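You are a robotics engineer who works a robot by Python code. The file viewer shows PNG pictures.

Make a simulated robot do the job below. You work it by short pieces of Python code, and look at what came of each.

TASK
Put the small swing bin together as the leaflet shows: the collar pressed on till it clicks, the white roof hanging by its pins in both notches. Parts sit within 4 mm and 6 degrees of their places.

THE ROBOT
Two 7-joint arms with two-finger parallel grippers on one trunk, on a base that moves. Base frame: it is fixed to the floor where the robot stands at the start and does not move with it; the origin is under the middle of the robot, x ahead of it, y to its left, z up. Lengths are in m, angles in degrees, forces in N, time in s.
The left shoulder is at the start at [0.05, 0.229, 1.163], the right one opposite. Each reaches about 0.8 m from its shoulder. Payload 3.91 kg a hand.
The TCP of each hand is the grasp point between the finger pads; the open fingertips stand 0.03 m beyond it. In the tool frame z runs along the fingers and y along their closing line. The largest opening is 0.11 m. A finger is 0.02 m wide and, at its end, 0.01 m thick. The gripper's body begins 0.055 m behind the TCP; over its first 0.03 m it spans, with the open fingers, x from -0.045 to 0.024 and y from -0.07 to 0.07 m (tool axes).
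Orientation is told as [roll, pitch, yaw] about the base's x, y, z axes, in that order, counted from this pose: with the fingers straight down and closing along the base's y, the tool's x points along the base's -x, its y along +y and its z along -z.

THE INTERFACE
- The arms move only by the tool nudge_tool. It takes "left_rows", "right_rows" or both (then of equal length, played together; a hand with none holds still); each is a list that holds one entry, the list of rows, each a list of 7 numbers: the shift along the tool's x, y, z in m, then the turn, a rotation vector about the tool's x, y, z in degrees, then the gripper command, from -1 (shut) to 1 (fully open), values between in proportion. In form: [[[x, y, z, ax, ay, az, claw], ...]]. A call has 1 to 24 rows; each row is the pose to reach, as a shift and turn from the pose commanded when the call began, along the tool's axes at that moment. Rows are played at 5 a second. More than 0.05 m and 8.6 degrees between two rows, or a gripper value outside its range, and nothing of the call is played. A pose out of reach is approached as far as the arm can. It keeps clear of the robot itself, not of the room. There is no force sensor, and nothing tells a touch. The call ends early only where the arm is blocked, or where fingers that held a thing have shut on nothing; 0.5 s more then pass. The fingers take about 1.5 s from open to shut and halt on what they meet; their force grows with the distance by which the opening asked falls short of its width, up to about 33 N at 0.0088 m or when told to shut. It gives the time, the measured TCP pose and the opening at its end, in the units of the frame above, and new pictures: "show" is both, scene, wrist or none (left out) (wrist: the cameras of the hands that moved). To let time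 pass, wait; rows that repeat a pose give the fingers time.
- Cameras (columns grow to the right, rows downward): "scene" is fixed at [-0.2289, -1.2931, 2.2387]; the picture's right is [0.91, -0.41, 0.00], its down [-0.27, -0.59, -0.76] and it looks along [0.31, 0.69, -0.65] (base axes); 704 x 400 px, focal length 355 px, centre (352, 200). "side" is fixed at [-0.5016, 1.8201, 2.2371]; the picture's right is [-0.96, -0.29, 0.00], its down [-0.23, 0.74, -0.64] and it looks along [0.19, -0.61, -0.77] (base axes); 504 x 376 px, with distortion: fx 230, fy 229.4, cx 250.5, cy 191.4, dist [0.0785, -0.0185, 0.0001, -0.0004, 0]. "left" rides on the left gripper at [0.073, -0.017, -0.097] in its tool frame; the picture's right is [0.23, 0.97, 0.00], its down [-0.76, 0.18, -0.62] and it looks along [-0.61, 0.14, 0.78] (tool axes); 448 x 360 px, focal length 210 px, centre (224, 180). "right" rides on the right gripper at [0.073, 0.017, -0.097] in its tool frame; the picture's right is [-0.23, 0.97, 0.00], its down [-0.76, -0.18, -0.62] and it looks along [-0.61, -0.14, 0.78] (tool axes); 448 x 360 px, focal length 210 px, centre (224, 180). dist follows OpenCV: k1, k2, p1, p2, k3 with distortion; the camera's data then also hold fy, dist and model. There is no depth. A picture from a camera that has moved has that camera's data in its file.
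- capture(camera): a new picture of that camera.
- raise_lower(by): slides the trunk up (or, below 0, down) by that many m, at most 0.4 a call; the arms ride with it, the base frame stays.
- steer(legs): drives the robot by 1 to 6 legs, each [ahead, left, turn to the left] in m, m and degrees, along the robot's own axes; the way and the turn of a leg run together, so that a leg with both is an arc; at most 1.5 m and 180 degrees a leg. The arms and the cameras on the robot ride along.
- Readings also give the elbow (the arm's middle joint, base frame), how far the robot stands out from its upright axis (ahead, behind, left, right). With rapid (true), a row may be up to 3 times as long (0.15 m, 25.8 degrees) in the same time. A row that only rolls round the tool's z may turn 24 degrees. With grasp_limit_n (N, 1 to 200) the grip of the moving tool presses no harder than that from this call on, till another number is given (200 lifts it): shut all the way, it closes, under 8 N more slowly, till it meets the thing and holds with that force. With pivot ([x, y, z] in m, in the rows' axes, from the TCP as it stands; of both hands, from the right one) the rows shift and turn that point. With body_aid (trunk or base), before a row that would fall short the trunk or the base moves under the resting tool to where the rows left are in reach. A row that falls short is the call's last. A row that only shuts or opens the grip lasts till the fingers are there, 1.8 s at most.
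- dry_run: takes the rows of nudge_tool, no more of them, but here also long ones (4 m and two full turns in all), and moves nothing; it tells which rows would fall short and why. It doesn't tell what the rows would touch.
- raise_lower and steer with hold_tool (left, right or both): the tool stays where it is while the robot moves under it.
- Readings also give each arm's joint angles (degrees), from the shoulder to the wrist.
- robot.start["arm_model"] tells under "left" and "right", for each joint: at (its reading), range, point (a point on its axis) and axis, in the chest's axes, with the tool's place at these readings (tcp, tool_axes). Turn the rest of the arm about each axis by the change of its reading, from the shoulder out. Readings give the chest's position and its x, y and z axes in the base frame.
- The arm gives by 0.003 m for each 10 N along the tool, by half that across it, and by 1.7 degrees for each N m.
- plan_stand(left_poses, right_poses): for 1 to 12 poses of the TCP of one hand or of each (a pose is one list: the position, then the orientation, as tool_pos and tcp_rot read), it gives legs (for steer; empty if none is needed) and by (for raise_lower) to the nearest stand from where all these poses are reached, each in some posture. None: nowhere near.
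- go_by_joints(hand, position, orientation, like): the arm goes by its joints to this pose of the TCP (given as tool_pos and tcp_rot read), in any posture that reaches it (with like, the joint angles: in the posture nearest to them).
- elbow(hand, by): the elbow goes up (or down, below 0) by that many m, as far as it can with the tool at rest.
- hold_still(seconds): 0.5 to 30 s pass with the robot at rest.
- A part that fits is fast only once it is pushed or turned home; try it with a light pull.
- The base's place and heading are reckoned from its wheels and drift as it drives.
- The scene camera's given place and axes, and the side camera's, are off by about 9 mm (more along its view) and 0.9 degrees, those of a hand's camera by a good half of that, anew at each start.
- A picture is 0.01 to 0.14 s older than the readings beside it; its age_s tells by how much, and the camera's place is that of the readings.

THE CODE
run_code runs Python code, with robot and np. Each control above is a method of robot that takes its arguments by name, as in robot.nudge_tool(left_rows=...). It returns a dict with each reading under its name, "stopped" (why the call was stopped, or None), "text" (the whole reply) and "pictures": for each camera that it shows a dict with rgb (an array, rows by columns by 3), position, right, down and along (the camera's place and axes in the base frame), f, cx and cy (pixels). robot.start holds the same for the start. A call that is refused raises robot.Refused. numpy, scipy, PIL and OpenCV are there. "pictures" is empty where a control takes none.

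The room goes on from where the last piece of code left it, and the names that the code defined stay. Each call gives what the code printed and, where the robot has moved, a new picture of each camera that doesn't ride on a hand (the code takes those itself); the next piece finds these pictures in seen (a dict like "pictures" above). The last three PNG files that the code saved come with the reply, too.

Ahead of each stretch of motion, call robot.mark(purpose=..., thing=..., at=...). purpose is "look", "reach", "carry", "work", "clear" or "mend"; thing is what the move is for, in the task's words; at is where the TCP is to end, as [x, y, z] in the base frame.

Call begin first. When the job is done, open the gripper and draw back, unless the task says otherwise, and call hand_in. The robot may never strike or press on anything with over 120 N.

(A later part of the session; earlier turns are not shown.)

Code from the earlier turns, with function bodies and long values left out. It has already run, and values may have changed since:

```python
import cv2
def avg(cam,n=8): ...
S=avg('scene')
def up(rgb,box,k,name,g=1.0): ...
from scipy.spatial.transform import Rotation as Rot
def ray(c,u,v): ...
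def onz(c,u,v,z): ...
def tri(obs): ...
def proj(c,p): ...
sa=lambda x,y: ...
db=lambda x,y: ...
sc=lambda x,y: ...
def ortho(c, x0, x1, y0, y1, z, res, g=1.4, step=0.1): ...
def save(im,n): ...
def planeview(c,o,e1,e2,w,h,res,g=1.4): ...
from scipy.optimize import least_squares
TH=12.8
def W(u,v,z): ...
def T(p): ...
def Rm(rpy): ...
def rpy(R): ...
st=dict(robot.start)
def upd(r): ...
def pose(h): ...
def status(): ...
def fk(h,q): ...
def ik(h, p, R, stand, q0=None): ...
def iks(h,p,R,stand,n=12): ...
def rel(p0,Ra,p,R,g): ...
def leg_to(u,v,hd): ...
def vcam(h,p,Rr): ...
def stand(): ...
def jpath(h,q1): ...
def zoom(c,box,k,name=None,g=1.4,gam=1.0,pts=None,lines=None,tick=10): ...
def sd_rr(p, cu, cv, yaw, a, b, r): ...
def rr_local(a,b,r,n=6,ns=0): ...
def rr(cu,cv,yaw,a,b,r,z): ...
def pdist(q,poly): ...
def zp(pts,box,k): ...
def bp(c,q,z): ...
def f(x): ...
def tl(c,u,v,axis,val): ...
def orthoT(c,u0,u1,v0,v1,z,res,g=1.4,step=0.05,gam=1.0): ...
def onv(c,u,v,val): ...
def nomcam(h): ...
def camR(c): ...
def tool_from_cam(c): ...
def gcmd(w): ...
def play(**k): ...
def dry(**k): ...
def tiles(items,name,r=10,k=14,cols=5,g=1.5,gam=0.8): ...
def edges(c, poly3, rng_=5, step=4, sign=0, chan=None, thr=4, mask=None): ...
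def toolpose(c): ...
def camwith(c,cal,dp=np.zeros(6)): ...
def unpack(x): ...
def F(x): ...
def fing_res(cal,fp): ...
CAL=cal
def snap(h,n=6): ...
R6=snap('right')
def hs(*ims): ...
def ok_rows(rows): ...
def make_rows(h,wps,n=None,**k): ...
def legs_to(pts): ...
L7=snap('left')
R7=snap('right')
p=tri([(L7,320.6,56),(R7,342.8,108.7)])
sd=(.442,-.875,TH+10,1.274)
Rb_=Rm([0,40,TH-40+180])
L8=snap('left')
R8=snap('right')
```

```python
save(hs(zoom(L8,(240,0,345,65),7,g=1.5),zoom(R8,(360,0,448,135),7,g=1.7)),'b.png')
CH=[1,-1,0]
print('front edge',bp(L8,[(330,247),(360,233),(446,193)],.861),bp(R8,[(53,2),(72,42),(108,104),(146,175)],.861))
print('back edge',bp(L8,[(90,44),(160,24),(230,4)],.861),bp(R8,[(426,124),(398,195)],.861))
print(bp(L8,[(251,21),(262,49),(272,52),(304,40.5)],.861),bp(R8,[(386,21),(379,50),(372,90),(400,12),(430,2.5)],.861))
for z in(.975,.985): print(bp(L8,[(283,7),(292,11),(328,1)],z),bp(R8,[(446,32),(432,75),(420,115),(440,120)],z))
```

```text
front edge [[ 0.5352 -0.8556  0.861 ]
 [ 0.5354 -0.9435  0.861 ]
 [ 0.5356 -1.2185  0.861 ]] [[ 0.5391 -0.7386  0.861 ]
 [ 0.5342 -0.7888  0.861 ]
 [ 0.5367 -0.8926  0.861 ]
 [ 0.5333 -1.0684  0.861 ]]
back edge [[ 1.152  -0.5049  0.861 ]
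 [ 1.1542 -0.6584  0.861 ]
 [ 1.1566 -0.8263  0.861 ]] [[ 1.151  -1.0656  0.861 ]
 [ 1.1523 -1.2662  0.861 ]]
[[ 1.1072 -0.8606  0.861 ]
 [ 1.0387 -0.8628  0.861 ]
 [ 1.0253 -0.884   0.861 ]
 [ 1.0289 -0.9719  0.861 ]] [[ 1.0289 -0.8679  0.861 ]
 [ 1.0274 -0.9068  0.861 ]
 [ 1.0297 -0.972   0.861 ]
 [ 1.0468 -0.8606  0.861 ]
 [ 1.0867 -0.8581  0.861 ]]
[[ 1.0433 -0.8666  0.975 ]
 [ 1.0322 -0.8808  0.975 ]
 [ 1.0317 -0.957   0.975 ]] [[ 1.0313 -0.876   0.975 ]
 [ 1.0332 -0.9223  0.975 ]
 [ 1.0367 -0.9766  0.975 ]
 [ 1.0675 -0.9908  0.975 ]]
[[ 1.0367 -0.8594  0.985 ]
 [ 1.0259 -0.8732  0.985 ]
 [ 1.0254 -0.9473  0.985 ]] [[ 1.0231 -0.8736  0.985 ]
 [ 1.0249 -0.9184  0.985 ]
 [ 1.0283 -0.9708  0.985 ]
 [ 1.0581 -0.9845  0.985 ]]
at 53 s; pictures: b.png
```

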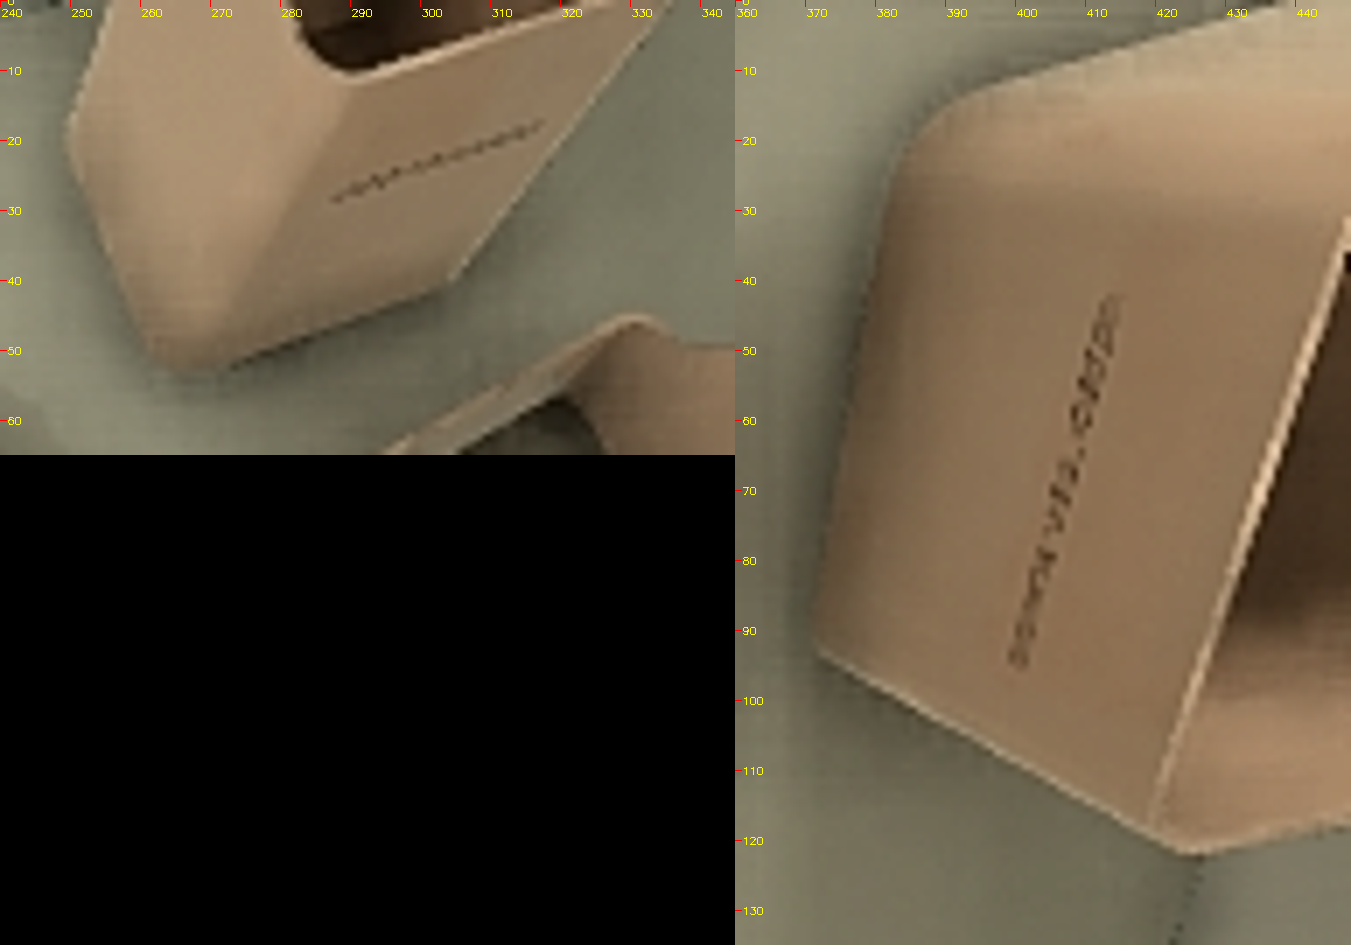

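```python
sd=(.378,-.745,TH+20,1.274)
for z in(1.16,1.015): print(ik('right',W(1.076,-.923,z),Rm([0,0,TH-90]),sd,st['right_joint angles']))
robot.mark(purpose='carry',thing='dark liner',at=W(1.076,-.923,1.016).tolist())
upd(robot.steer(legs=legs_to([sd[:3]]))); status()
if not st['stopped']:
    rows=make_rows('right',[(W(.955,-.905,1.16),Rm([0,0,TH-89]),-1)],speed=0.16)
    dry(right=np.vstack([rows,rel(*pose('right'),W(1.076,-.923,1.15),Rm([0,0,TH-89]),-1),rel(*pose('right'),W(1.076,-.923,1.01),Rm([0,0,TH-89]),-1)]))
    play(right=rows); status()
    L9=snap('left'); R9=snap('right')
    zoom(L9,(0,0,448,280),3,'a.png',tick=20); zoom(R9,(0,0,448,280),3,'b.png',1.6,tick=20);
```

```text
(array([ 103.,   40., -104.,   45.,  -79.,   94.,  -65.]), 0.0, 0.578, array([ 0.7964, -1.031 ,  1.3272]))
(array([  89.,   40., -105.,   46.,  -80.,   78.,  -65.]), 0.0, 0.577, array([ 0.8013, -1.0302,  1.2633]))
t 55.4 stopped None base [0.5288, -0.6424, 32.8] [ 0.3733 -0.7436] chest [0.5299, -0.6419, 1.2724] out [0.465, 0.295, 0.565, 0.43]
left uvz [ 0.7241 -0.4351  1.2196] [-0.2, 39.9, 172.6] w 0.0147 q [109.9, 65.8, -92.8, 127.8, -90.7, 60.6, 26.0] elb [ 0.3789 -0.206   1.3225]
right uvz [ 0.7412 -0.692   1.1702] [-0.1, -0.1, -65.5] w 0.087 q [110.9, 31.1, -96.1, 115.7, -71.6, 86.9, 1.5] elb [ 0.7921 -0.9895  1.3705]
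every row is in reach
["right joints allow a turn about the tool's z of: [210.0, -130.0]"]
t 57.9 stopped None base [0.5287, -0.6422, 32.8] [ 0.3733 -0.7434] chest [0.53, -0.6422, 1.2722] out [0.555, 0.295, 0.564, 0.547]
left uvz [ 0.724  -0.4353  1.2197] [-0.2, 39.9, 172.6] w 0.0147 q [110.0, 65.8, -92.8, 127.8, -90.6, 60.6, 26.0] elb [ 0.3775 -0.2066  1.3225]
right uvz [ 0.9555 -0.9052  1.1601] [0.0, -0.2, -76.1] w 0.087 q [107.1, 58.3, -100.5, 88.9, -81.3, 94.5, -41.0] elb [ 0.7494 -1.1247  1.324 ]
at 58 s; pictures: scene, side, a.png, b.png
```

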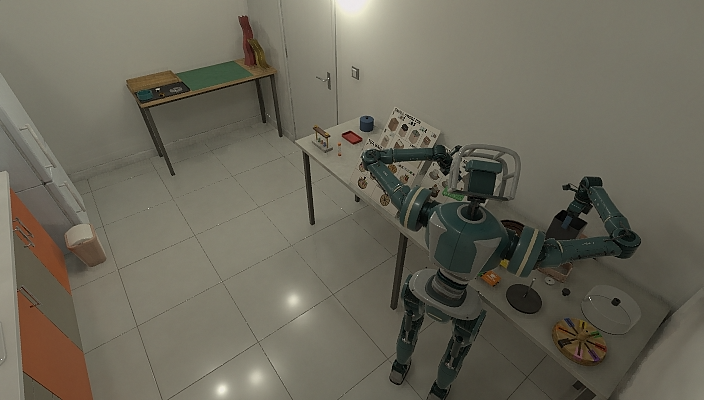

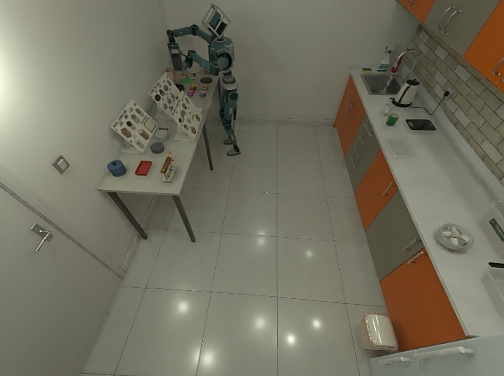

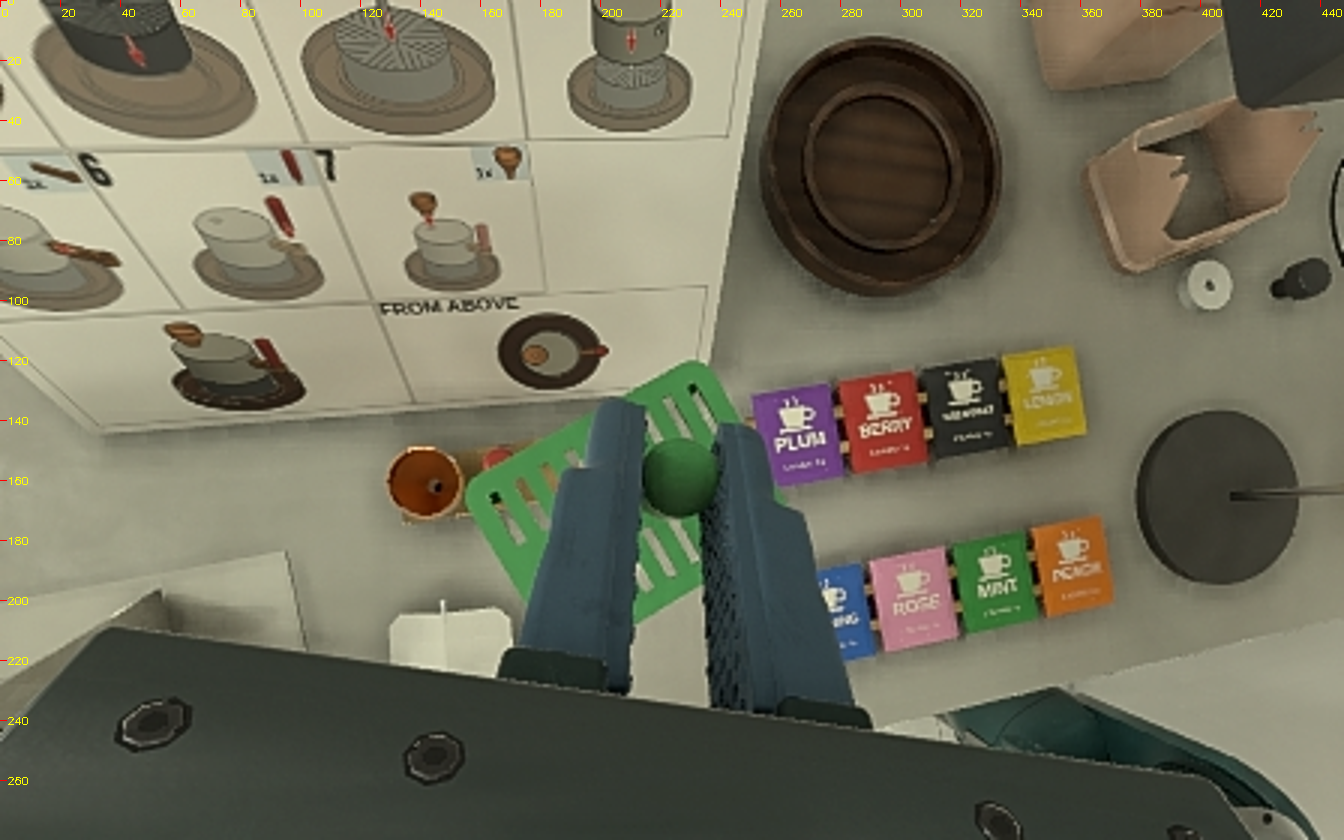

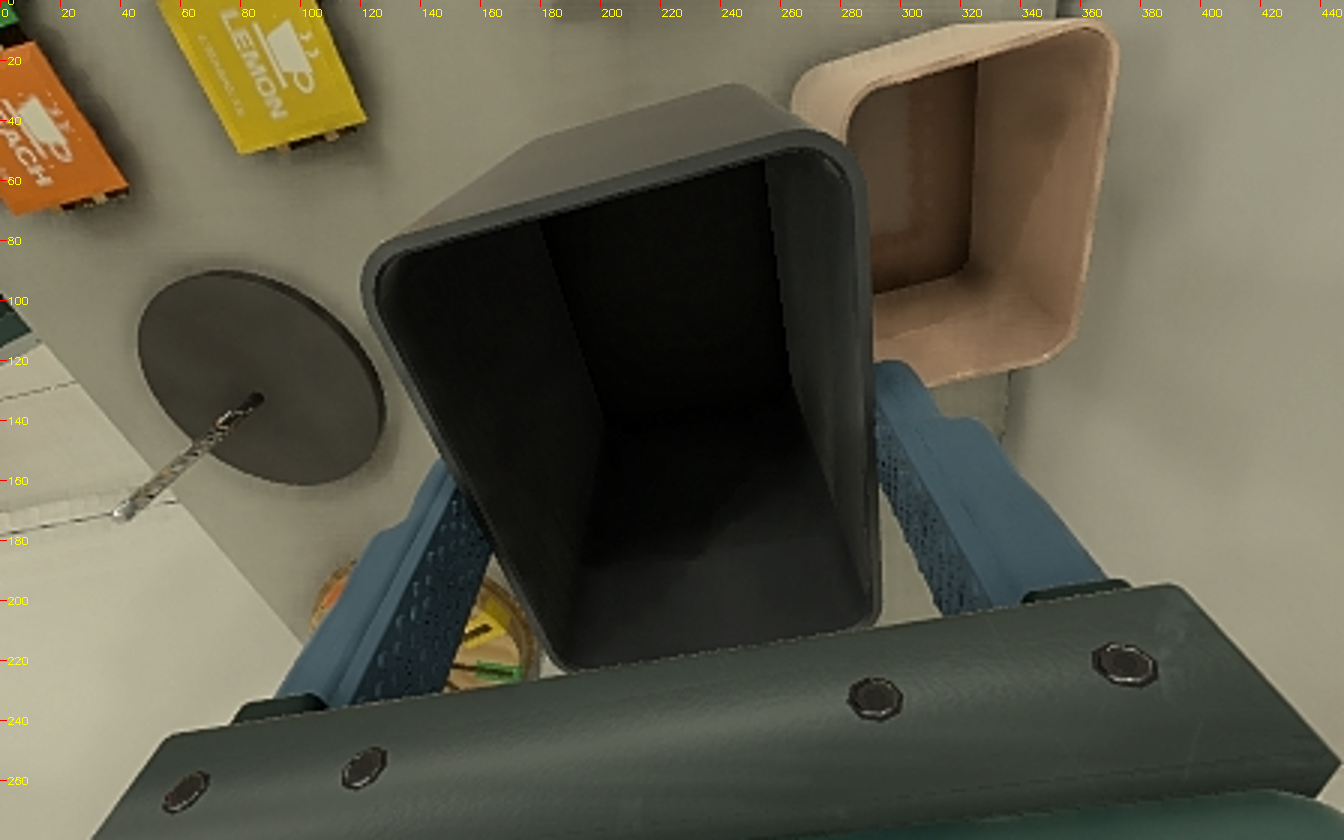

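```python
B0=[1.076,-.923,1,.063,.049,.015]
zoom(R9,(255,0,385,135),8,'a.png',1.6,lines=[rr(*B0,.982),rr(*B0,.861)]);
zoom(R9,(255,0,385,135),8,'b.png',1.6);
zoom(L9,(335,0,448,100),10,'c.png',1.6,lines=[rr(*B0,.982),rr(*B0,.861)]);
```

```text
at 58 s; pictures: a.png, b.png, c.png
```

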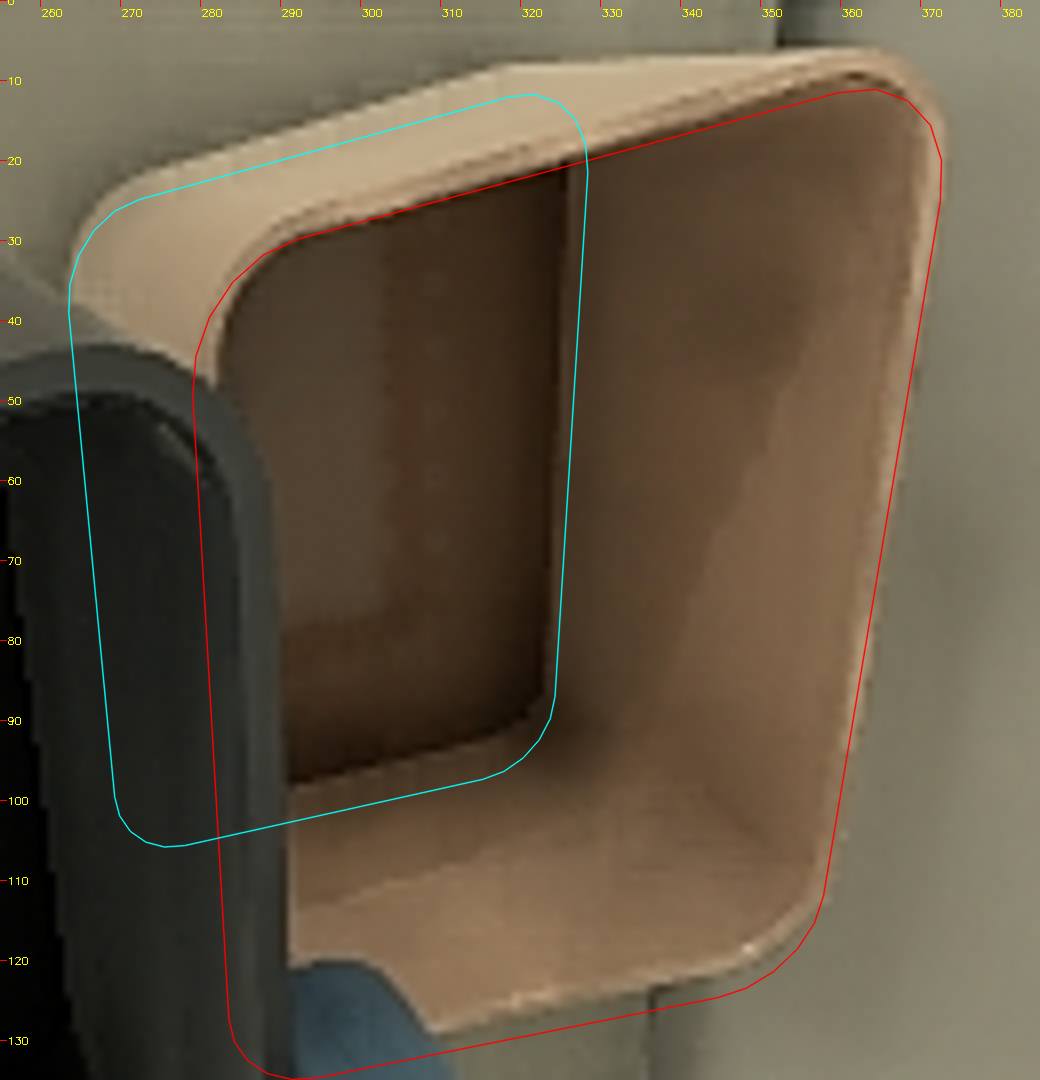

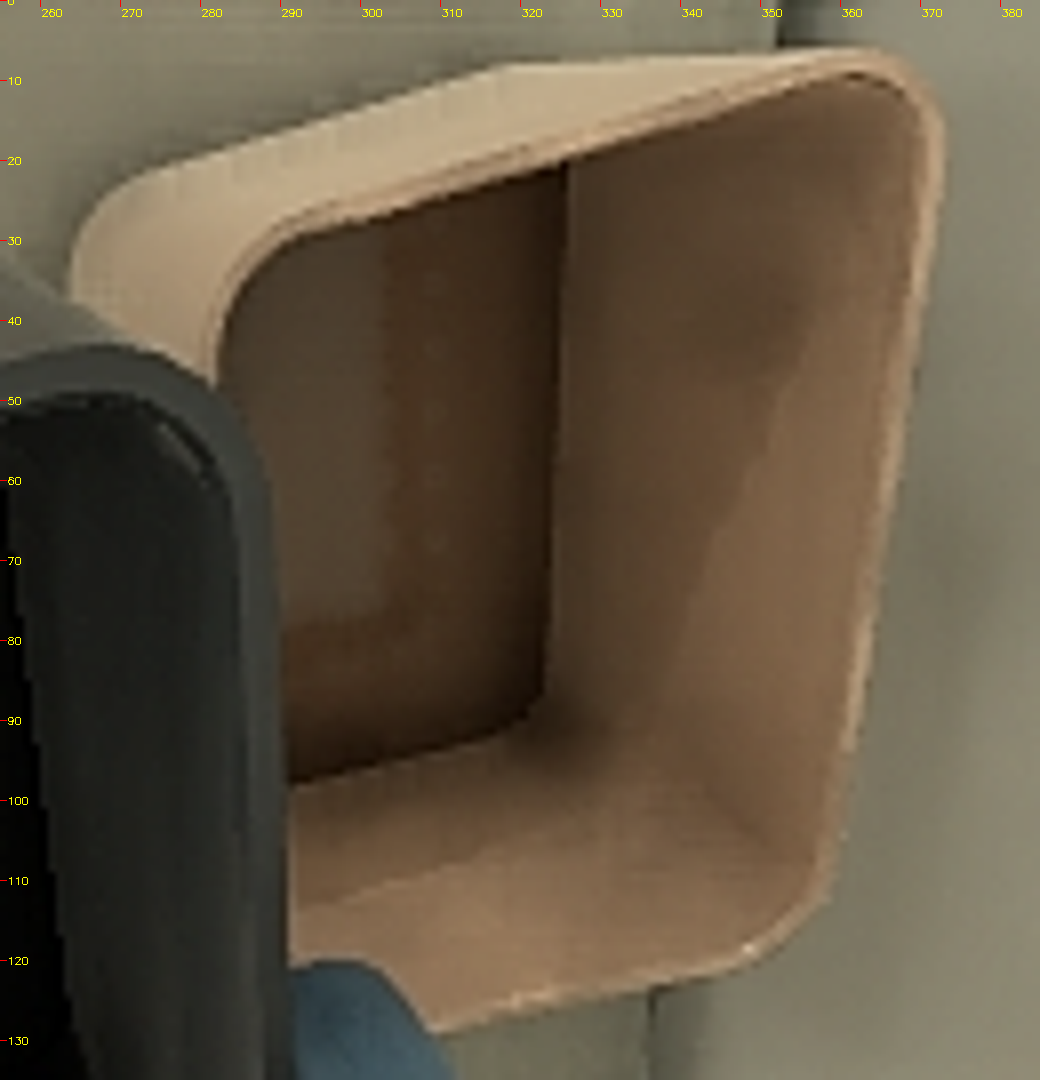

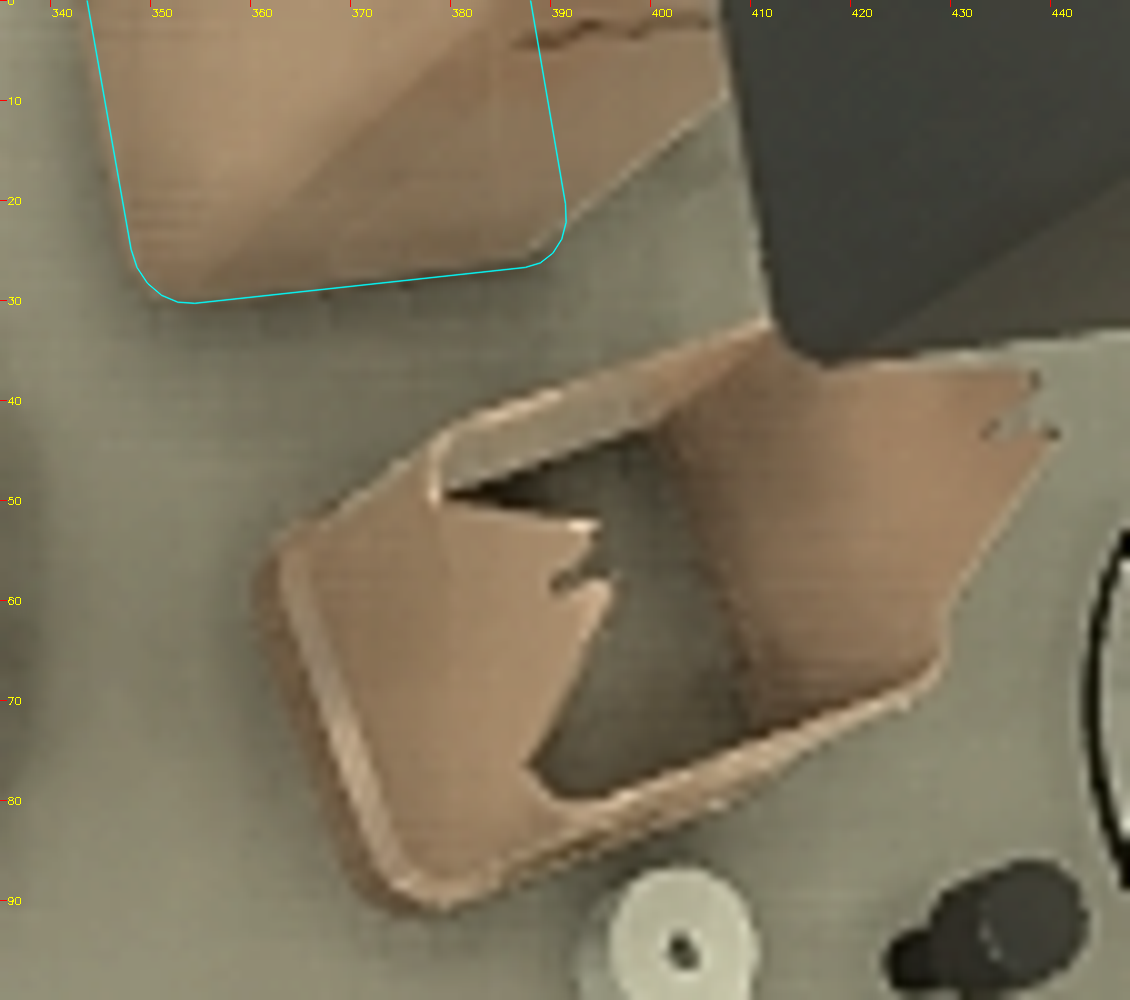

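```python
bo=zp([(900,60),(935,100),(945,160),(916,350),(885,580),(855,770),(835,880),(800,930),(750,963),(620,993),(450,1031),(850,48),(330,208),(520,147)],(255,0),8)
bi=zp([(217,370),(228,305),(260,256),(320,231),(450,195),(600,151),(760,100),(850,72),(905,90)],(255,0),8)
bb=zp([(71,270),(85,222),(130,180),(250,143),(400,96),(490,67)],(255,0),8)
bf=zp([(566,200),(556,450),(546,660),(520,715),(440,748),(310,781)],(255,0),8)
t8=zp([(1345,215),(1260,470),(1160,795),(1200,852),(1330,826)],(360-735/7,0),7)
def f(x):
    cu,cv,yaw,a,b,r,z1,w,du,dv=x; A=(cu,cv,yaw,a,b,r)
    return np.r_[sd_rr(bp(R9,bo,z1),*A),sd_rr(bp(R9,bi,z1),*A)+w,sd_rr(bp(R9,bb,.861),*A)*.7,(sd_rr(bp(R9,bf,.864),*A)+w)*.5,sd_rr(bp(R8,t8,z1)+[du,dv,0],*A)*.7,sd_rr(bp(R8,[(385,20),(378,50),(371,88),(400,11),(430,2.2)],.861)+[du,dv,0],*A)*.5,(a-b-.014)*2]*1000
s=least_squares(f,[1.076,-.919,0,.063,.049,.015,.982,.0022,0,0],x_scale=[1e-3,1e-3,1]+[1e-3]*7); print(s.x,s.fun.round(1)); BOD=s.x[:8]
def toolcam(c): return camwith(dict(c,pose0=(np.zeros(3),np.eye(3))),CAL[c['h']])
def xf(x,P): return Rot.from_rotvec(np.radians(x[3:6])).apply(P)+np.array(x[:3])*1e-3
def ring(a,b,r,z): P=rr_local(a,b,r,8); return np.c_[P[:,1],P[:,0],np.full(len(P),z)]   # long axis on x
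tc=toolcam(R9); xl=np.array([0,0,14.5,0,0,0.])
Et=edges(tc,xf(xl,ring(.0579,.0439,.012,0)),5,8,1,thr=5,mask=lambda u,v:v>105-(u-120)*0.3 and not(115<v<150 and u>280) and not(150<v<185 and u<180) and v<205+(290-u)*0.1)
Eb=edges(tc,xf(xl,ring(.0579,.0439,.012,.1372)),4,5,1,thr=3,mask=lambda u,v:v<48 and 183<u<246)
En=edges(toolcam(R6),xf(xl,ring(.0579,.0439,.012,0)),3.5,8,1,thr=1.5,mask=lambda u,v:v<80 and 140<u<262)
def f(x): return np.r_[pdist(np.vstack([Et,En]),proj(tc,xf(x,ring(.0579,.0439,.012,0)))),pdist(Eb,proj(tc,xf(x,ring(.0579,.0439,.012,.1372)))),x[3]*3]
s=least_squares(f,xl+0.01,loss='soft_l1',f_scale=.3); print(s.x,s.fun.round(1)); xl=s.x
print('bottom centre in tool',xf(xl,[0,0,.1372]))
zoom(tc,(100,10,320,240),4.5,'a.png',1.8,.7,lines=[xf(xl,ring(.0579,.0439,.012,0)),xf(xl,ring(.0579,.0439,.012,.1372))]);
```

```text
[ 1.0757 -0.9176  2.4409  0.0617  0.0477  0.0153  0.9861  0.0026  0.0028
  0.0024] [-0.4 -0.3  0.2  0.   0.4  0.1 -0.1 -0.1  0.3  0.2  0.1  0.  -0.4 -0.
 -0.1  0.2  0.7  0.  -0.3 -0.4 -0.1  0.2  0.3 -0.5 -0.   0.2  0.1  0.2
  0.3  0.1  0.  -0.3 -0.6 -0.3 -0.2  0.4  0.4 -0.3 -0.  -0.  -0.4 -0.6
  0.   0.   0.  -0.1]
[ 0.1511 -0.0051 15.5726 -0.0159  0.1717 -0.6489] [-2.4 -1.6 -1.4 -1.4  2.2  2.3  2.3  2.2  2.4 -0.4 -0.3 -0.2  0.4  0.9
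  1.1  0.8  1.1  1.1  2.  -2.5 -2.1 -2.3 -1.9 -0.5 -0.4 -0.4 -0.3 -0.3
 -0.2 -0.1  0.  -0.   0.1  0.2  0.3  0.3  0.4  0.5  0.6 -0.3 -0.2 -0.2
 -0.2 -0.1 -0.   0.1  0.1  0.1  0.1  0.2  0.3  0.4 -0. ]
bottom centre in tool [0.0006 0.     0.1528]
at 58 s; pictures: a.png
```

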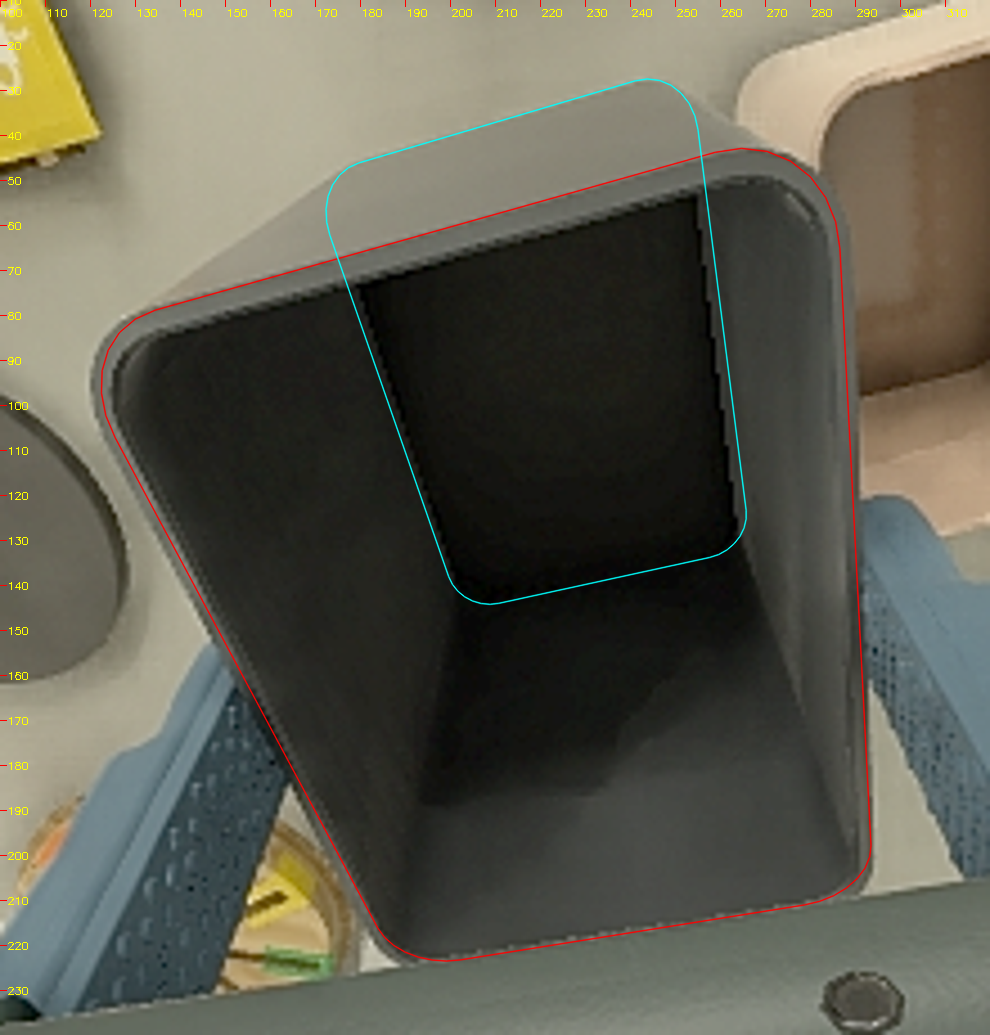

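```python
def f(x): return np.r_[pdist(np.vstack([Et,En]),proj(tc,xf(x,ring(x[6]*1e-3,x[7]*1e-3,.012,0)))),pdist(Eb,proj(tc,xf(x,ring(x[6]*1e-3,x[7]*1e-3,.012,.1372)))),x[3]*3,(x[7]-44.3)*5]
s=least_squares(f,np.r_[xl,57.9,44.3],loss='soft_l1',f_scale=.3); print(s.x,s.fun.round(1))
def mpose(h):
    c=robot.capture(camera=h)['pictures'][h]; c['h']=h; p,Rr=tool_from_cam(c); p2,R2=pose(h)
    return (p+p2)/2,Rot.from_matrix([Rr,R2]).mean().as_matrix()
RL=Rm([0,0,TH-90+BOD[2]-0.4])
rows=make_rows('right',[(W(BOD[0]-.002,BOD[1],1.154),RL,-1)],speed=0.10,start=mpose('right'))
play(right=rows); status()
R10=snap('right'); print(T(R10['tp']),rpy(R10['tR']))
def held(c,P): return P@c['tR'].T+c['tp']
def bodylines(B): return [rr(*B[:6],B[6]),rr(*B[:3],B[3]-B[7],B[4]-B[7],B[5]-B[7],B[6]),rr(*B[:6],.861)]
zoom(R10,(150,5,290,85),10,'a.png',1.6,lines=bodylines(BOD)+[held(R10,xf(xl,ring(.0579,.0439,.012,.1372)))]);
zoom(R10,(150,5,290,85),10,'b.png',1.6);
zoom(R10,(0,0,448,360),2.5,'c.png',1.6,tick=20);
```

```text
[-0.2985 -0.1789 16.6152 -0.0144  0.1996 -0.6492 58.2241 44.2953] [-2.4 -1.7 -1.5 -1.4  2.2  2.3  2.2  2.2  2.4 -0.4 -0.3 -0.2  0.4  0.9
  1.2  0.8  1.1  1.1  2.  -2.5 -2.1 -2.3 -1.9 -0.5 -0.4 -0.4 -0.3 -0.3
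 -0.2 -0.1  0.  -0.   0.1  0.2  0.3  0.3  0.4  0.5  0.6 -0.4 -0.2 -0.2
 -0.2 -0.1 -0.   0.1  0.1  0.1  0.1  0.2  0.3  0.4 -0.  -0. ]
["right joints allow a turn about the tool's z of: [240.0, -100.0]"]
t 60.0 stopped None base [0.5287, -0.6422, 32.8] [ 0.3733 -0.7434] chest [0.5311, -0.6419, 1.2736] out [0.658, 0.295, 0.564, 0.476]
left uvz [ 0.7241 -0.4354  1.2197] [-0.2, 39.9, 172.6] w 0.0147 q [110.0, 65.8, -92.7, 127.7, -90.6, 60.6, 25.9] elb [ 0.3776 -0.2058  1.3222]
right uvz [ 1.0717 -0.9176  1.1538] [0.0, 0.1, -75.0] w 0.087 q [102.1, 39.9, -101.5, 46.2, -80.6, 93.7, -66.4] elb [ 0.7941 -1.0307  1.322 ]
[ 1.0715 -0.9178  1.1543] [ -0.0299   0.2357 -75.1341]
at 60 s; pictures: scene, side, a.png, b.png, c.png
```

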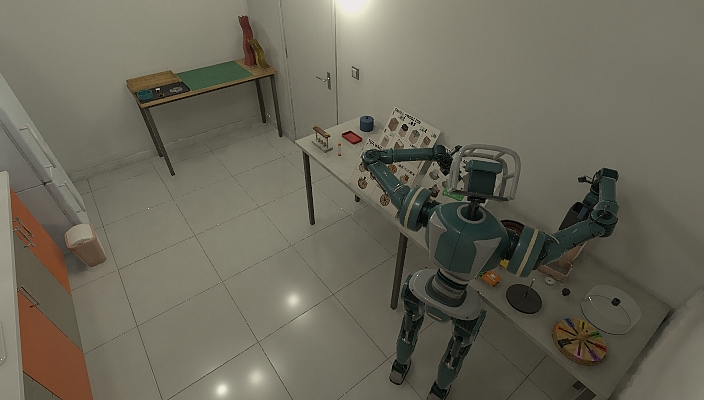

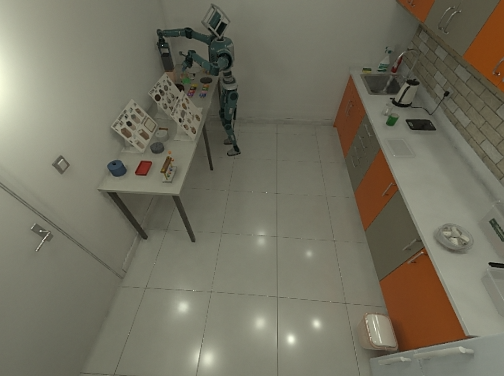

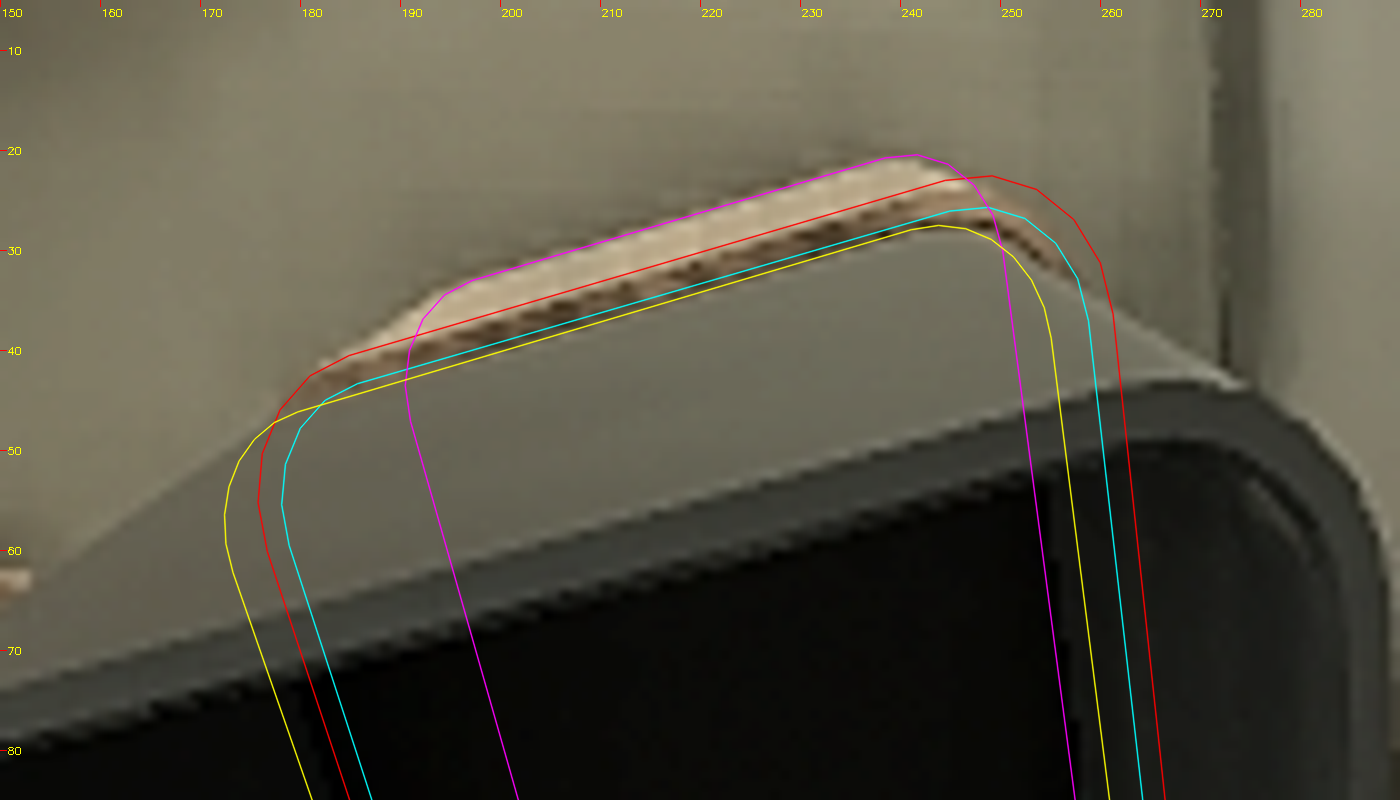

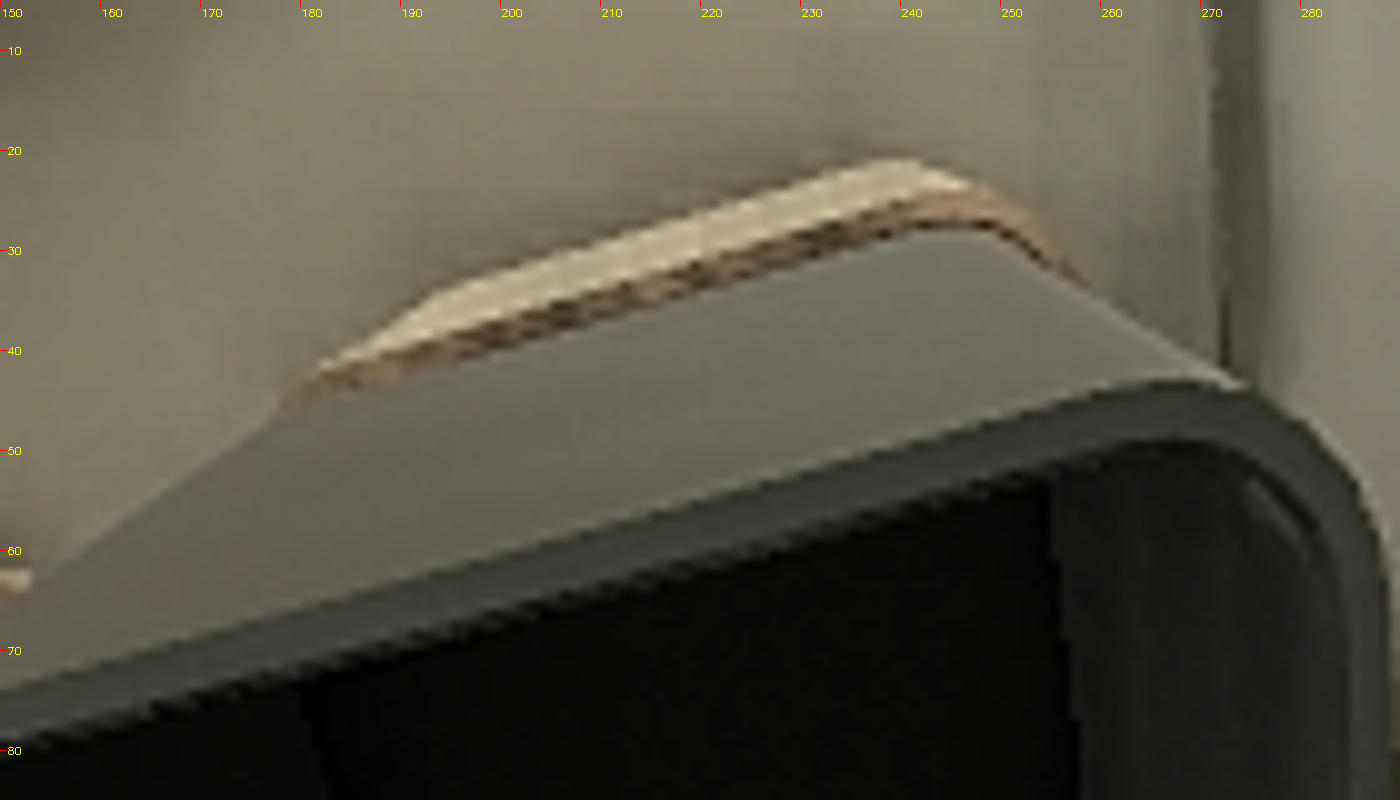

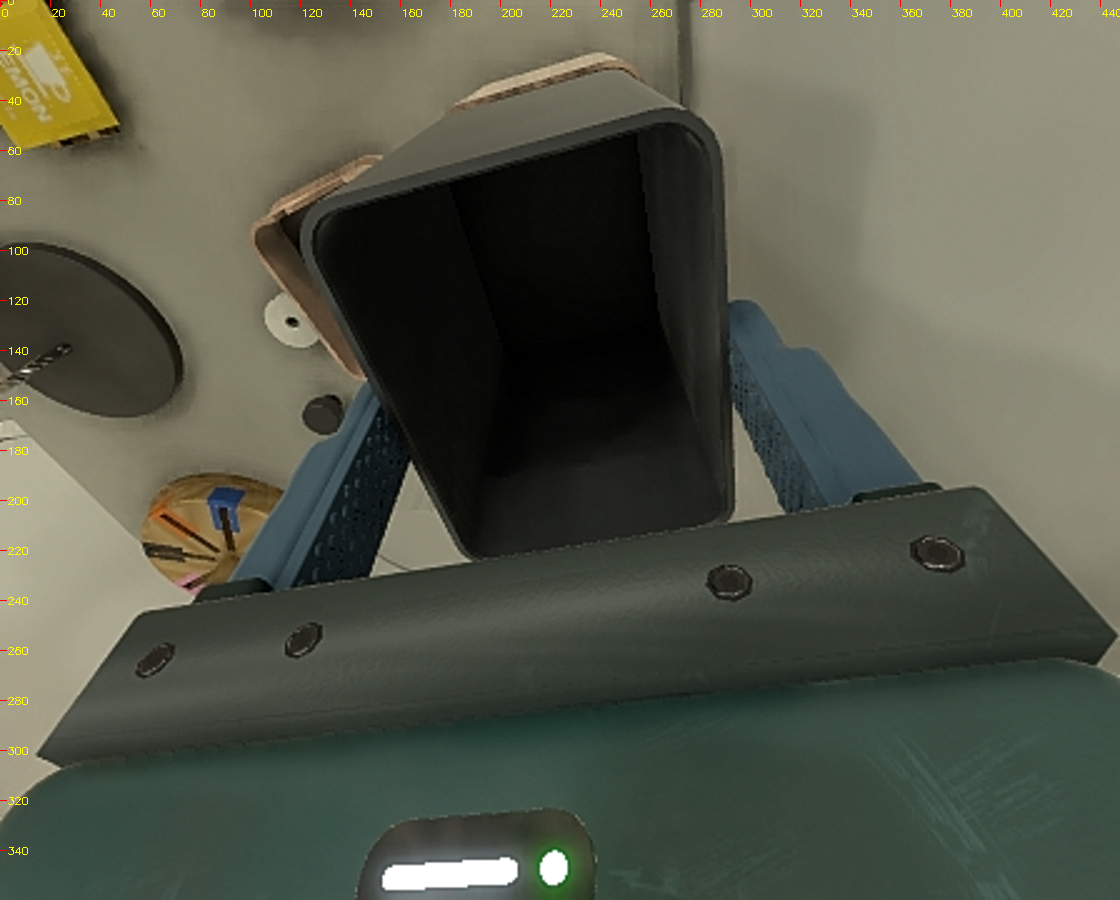

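```python
def drawpts(im,pts,box,k,col=(255,0,0)):
    for q in pts: cv2.circle(im,(int((q[0]-box[0])*k),int((q[1]-box[1])*k)),2,col,-1)
    return im
t6=toolcam(R6)
Et=edges(t6,xf([0,0,13.5,0,0,0],ring(.0579,.0445,.012,0)),2.5,6,1,thr=5,mask=lambda u,v:v>90-(u-120)*0.27 and not(115<v<150 and u>280) and not(150<v<185 and u<180) and v<205+(290-u)*0.1)
# silhouette of the liner's lower part, from the darker pictures
acc=[]
for c in(R7,R9,R6):
    e=edges(toolcam(c),xf(xl,ring(.0579,.0439,.012,.1372)),3,2.5,1,thr=2.5,mask=lambda u,v:v<47 and 179<u<249); acc.append(e)
Eb=np.vstack(acc)
def seg_edges(c,a,b,sign,rng_=3,step=4,chan=None,thr=2):
    d=dict(c,position=np.zeros(3),right=np.array([1.,0,0]),down=np.array([0,1.,0]),along=np.array([0,0,1.]),f=1.,cx=0.,cy=0.); d.pop('fy',None)
    return edges(d,np.array([[*a,1.],[*b,1.]]),rng_,step,0,chan,thr)
Es=np.vstack([seg_edges(R9,(140,73.5),(175,48.5),0),seg_edges(R7,(251,30.5),(268,40.5),0),seg_edges(R6,(251,30.5),(268,40.5),0)])
from scipy.spatial import ConvexHull
def hull(c,P): q=proj(c,P); v=ConvexHull(q).vertices; return q[np.r_[v,v[0]]]
def f(x):
    top=xf(x,ring(x[6]*1e-3,x[7]*1e-3,x[8]*1e-3,0)); bot=xf(x,ring(x[6]*1e-3,x[7]*1e-3,x[8]*1e-3,.1372))
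    return np.r_[pdist(np.vstack([Et,En]),proj(tc,top)),pdist(np.vstack([Eb,Es]),hull(tc,np.vstack([top,bot]))),(x[7]-44.2)*5]
s=least_squares(f,np.r_[0,0,14,0,0,0,57.9,44.2,12],diff_step=None); s=least_squares(f,s.x,loss='soft_l1',f_scale=.4); print(s.x,s.fun.round(1)); XL=s.x
lt=xf(XL,ring(*XL[6:]*1e-3,0)); lb=xf(XL,ring(*XL[6:]*1e-3,.1372)); print(xf(XL,[0,0,.1372]))
im=zoom(t6,(100,10,320,240),4.5,None,1.6,.7,lines=[lt,lb]); save(drawpts(im,np.vstack([Et,En,Eb,Es]),(100,10),4.5,(255,255,0)),'a.png')
o10=zp([(290,398),(320,372),(400,345),(600,286),(800,226),(920,193),(990,188),(1040,218),(1075,268)],(150,5),10)
i10=zp([(950,217),(1000,221),(1035,250)],(150,5),10)
b10=zp([(440,286),(600,238),(800,179),(890,159),(930,164)],(150,5),10)
def f(x):
    cu,cv,yaw,a,b,r,z1,w,du,dv,eu_,ev_=x; A=(cu,cv,yaw,a,b,r); e=[eu_,ev_,0]
    return np.r_[sd_rr(bp(R9,bo,z1)+e,*A),sd_rr(bp(R9,bi,z1)+e,*A)+w,sd_rr(bp(R9,bb,.861)+e,*A)*.7,(sd_rr(bp(R9,bf,.864)+e,*A)+w)*.5,sd_rr(bp(R8,t8,z1)+[du,dv,0],*A)*.7,sd_rr(bp(R8,[(385,20),(378,50),(371,88),(400,11),(430,2.2)],.861)+[du,dv,0],*A)*.5,(a-b-.014)*2,sd_rr(bp(R10,o10,z1),*A),sd_rr(bp(R10,i10,z1),*A)+w,sd_rr(bp(R10,b10,.861),*A)*.7]*1000
s=least_squares(f,np.r_[BOD,0,0,0,0],x_scale=[1e-3,1e-3,1]+[1e-3]*9); print(s.x,s.fun.round(1)); BOD=s.x[:8]
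print('liner foot',T(held(R10,xf(XL,[0,0,.1372]))),'top',T(held(R10,xf(XL,[0,0,0.]))),'yaw',rpy(R10['tR']@Rot.from_rotvec(np.radians(XL[3:6])).as_matrix())-[0,0,TH-90])
print('table edge',bp(R10,[(271.5,10),(272.5,40),(276.3,10),(277,40)],.861))
zoom(R10,(150,5,290,85),10,'b.png',1.6,lines=bodylines(BOD)+[held(R10,lb)]);
```

```text
[ 0.3159  0.0349 13.0273  0.1688  0.107  -0.149  58.0671 44.1942 12.0829] [ 0.  -0.   0.2  0.2  0.4 -0.  -0.1  0.  -0.3  0.1  0.1  0.   0.   0.
  0.  -0.2  0.   0.2  0.2 -0.3 -0.1  0.  -0.7 -0.1  0.1  0.2 -0.2 -0.2
 -0.1  0.2  0.2  0.1  0.1  0.   0.  -0.1 -0.   0.   0.  -0.1 -0.   0.
  0.  -0.1 -0.   0.   0.   0.   0.1  0.  -0.   0.   0.   0.1 -0.  -0.
  0.  -0.1 -0.1 -0.3 -1.5  0.1 -0.   0.2  0.1  0.   0.1  0.  -0.   0.
  0.  -0.1  0.1 -0.  -0.1  0.  -0.1 -0.  -0.  -0.1 -0.1 -0.1 -0.  -0.
  0.  -0.1 -0.1 -0.  -0.   0.  -0.1 -0.1 -0.  -0.  -0.1  0.1  0.  -0.
  0.   0.  -0.1  0.1 -0.   0.   0.   0.1 -0.   0.1  0.   0.   0.1 -0.
 -0.   0.   0.   0.1  0.  -0.  -0.1  0.1  0.2  0.3  0.2  0.1  0.1  0.
  0.1 -0.  -0.  -0.   0.1  0.1 -0.  -0.  -0.  -0.  -0.  -0. ]
[ 0.0006 -0.0004  0.1502]
[ 1.0737 -0.9179  2.5123  0.0616  0.0476  0.0155  0.9863  0.0025  0.0009
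  0.002  -0.002  -0.0003] [-0.4 -0.3  0.2  0.   0.4  0.  -0.1 -0.   0.3  0.2  0.1  0.  -0.3 -0.
 -0.1  0.3  0.7  0.  -0.3 -0.5 -0.2  0.2  0.3 -0.4  0.   0.2  0.1  0.2
  0.3  0.2  0.  -0.3 -0.5 -0.3 -0.2  0.5  0.4 -0.2 -0.  -0.1 -0.4 -0.6
  0.   0.  -0.   0.  -0.7 -0.3 -0.1 -0.1 -0.  -0.2  0.  -0.2 -0.3 -0.2
  0.2  0.   0.8  0.6  0.5  0.1  0.3]
liner foot [ 1.071  -0.9167  1.0041] top [ 1.0715 -0.9175  1.1413] yaw [-0.1979  0.3429  2.2147]
table edge [[ 1.1545 -0.8514  0.861 ]
 [ 1.1541 -0.8885  0.861 ]
 [ 1.1614 -0.8527  0.861 ]
 [ 1.161  -0.8898  0.861 ]]
at 60 s; pictures: a.png, b.png
```

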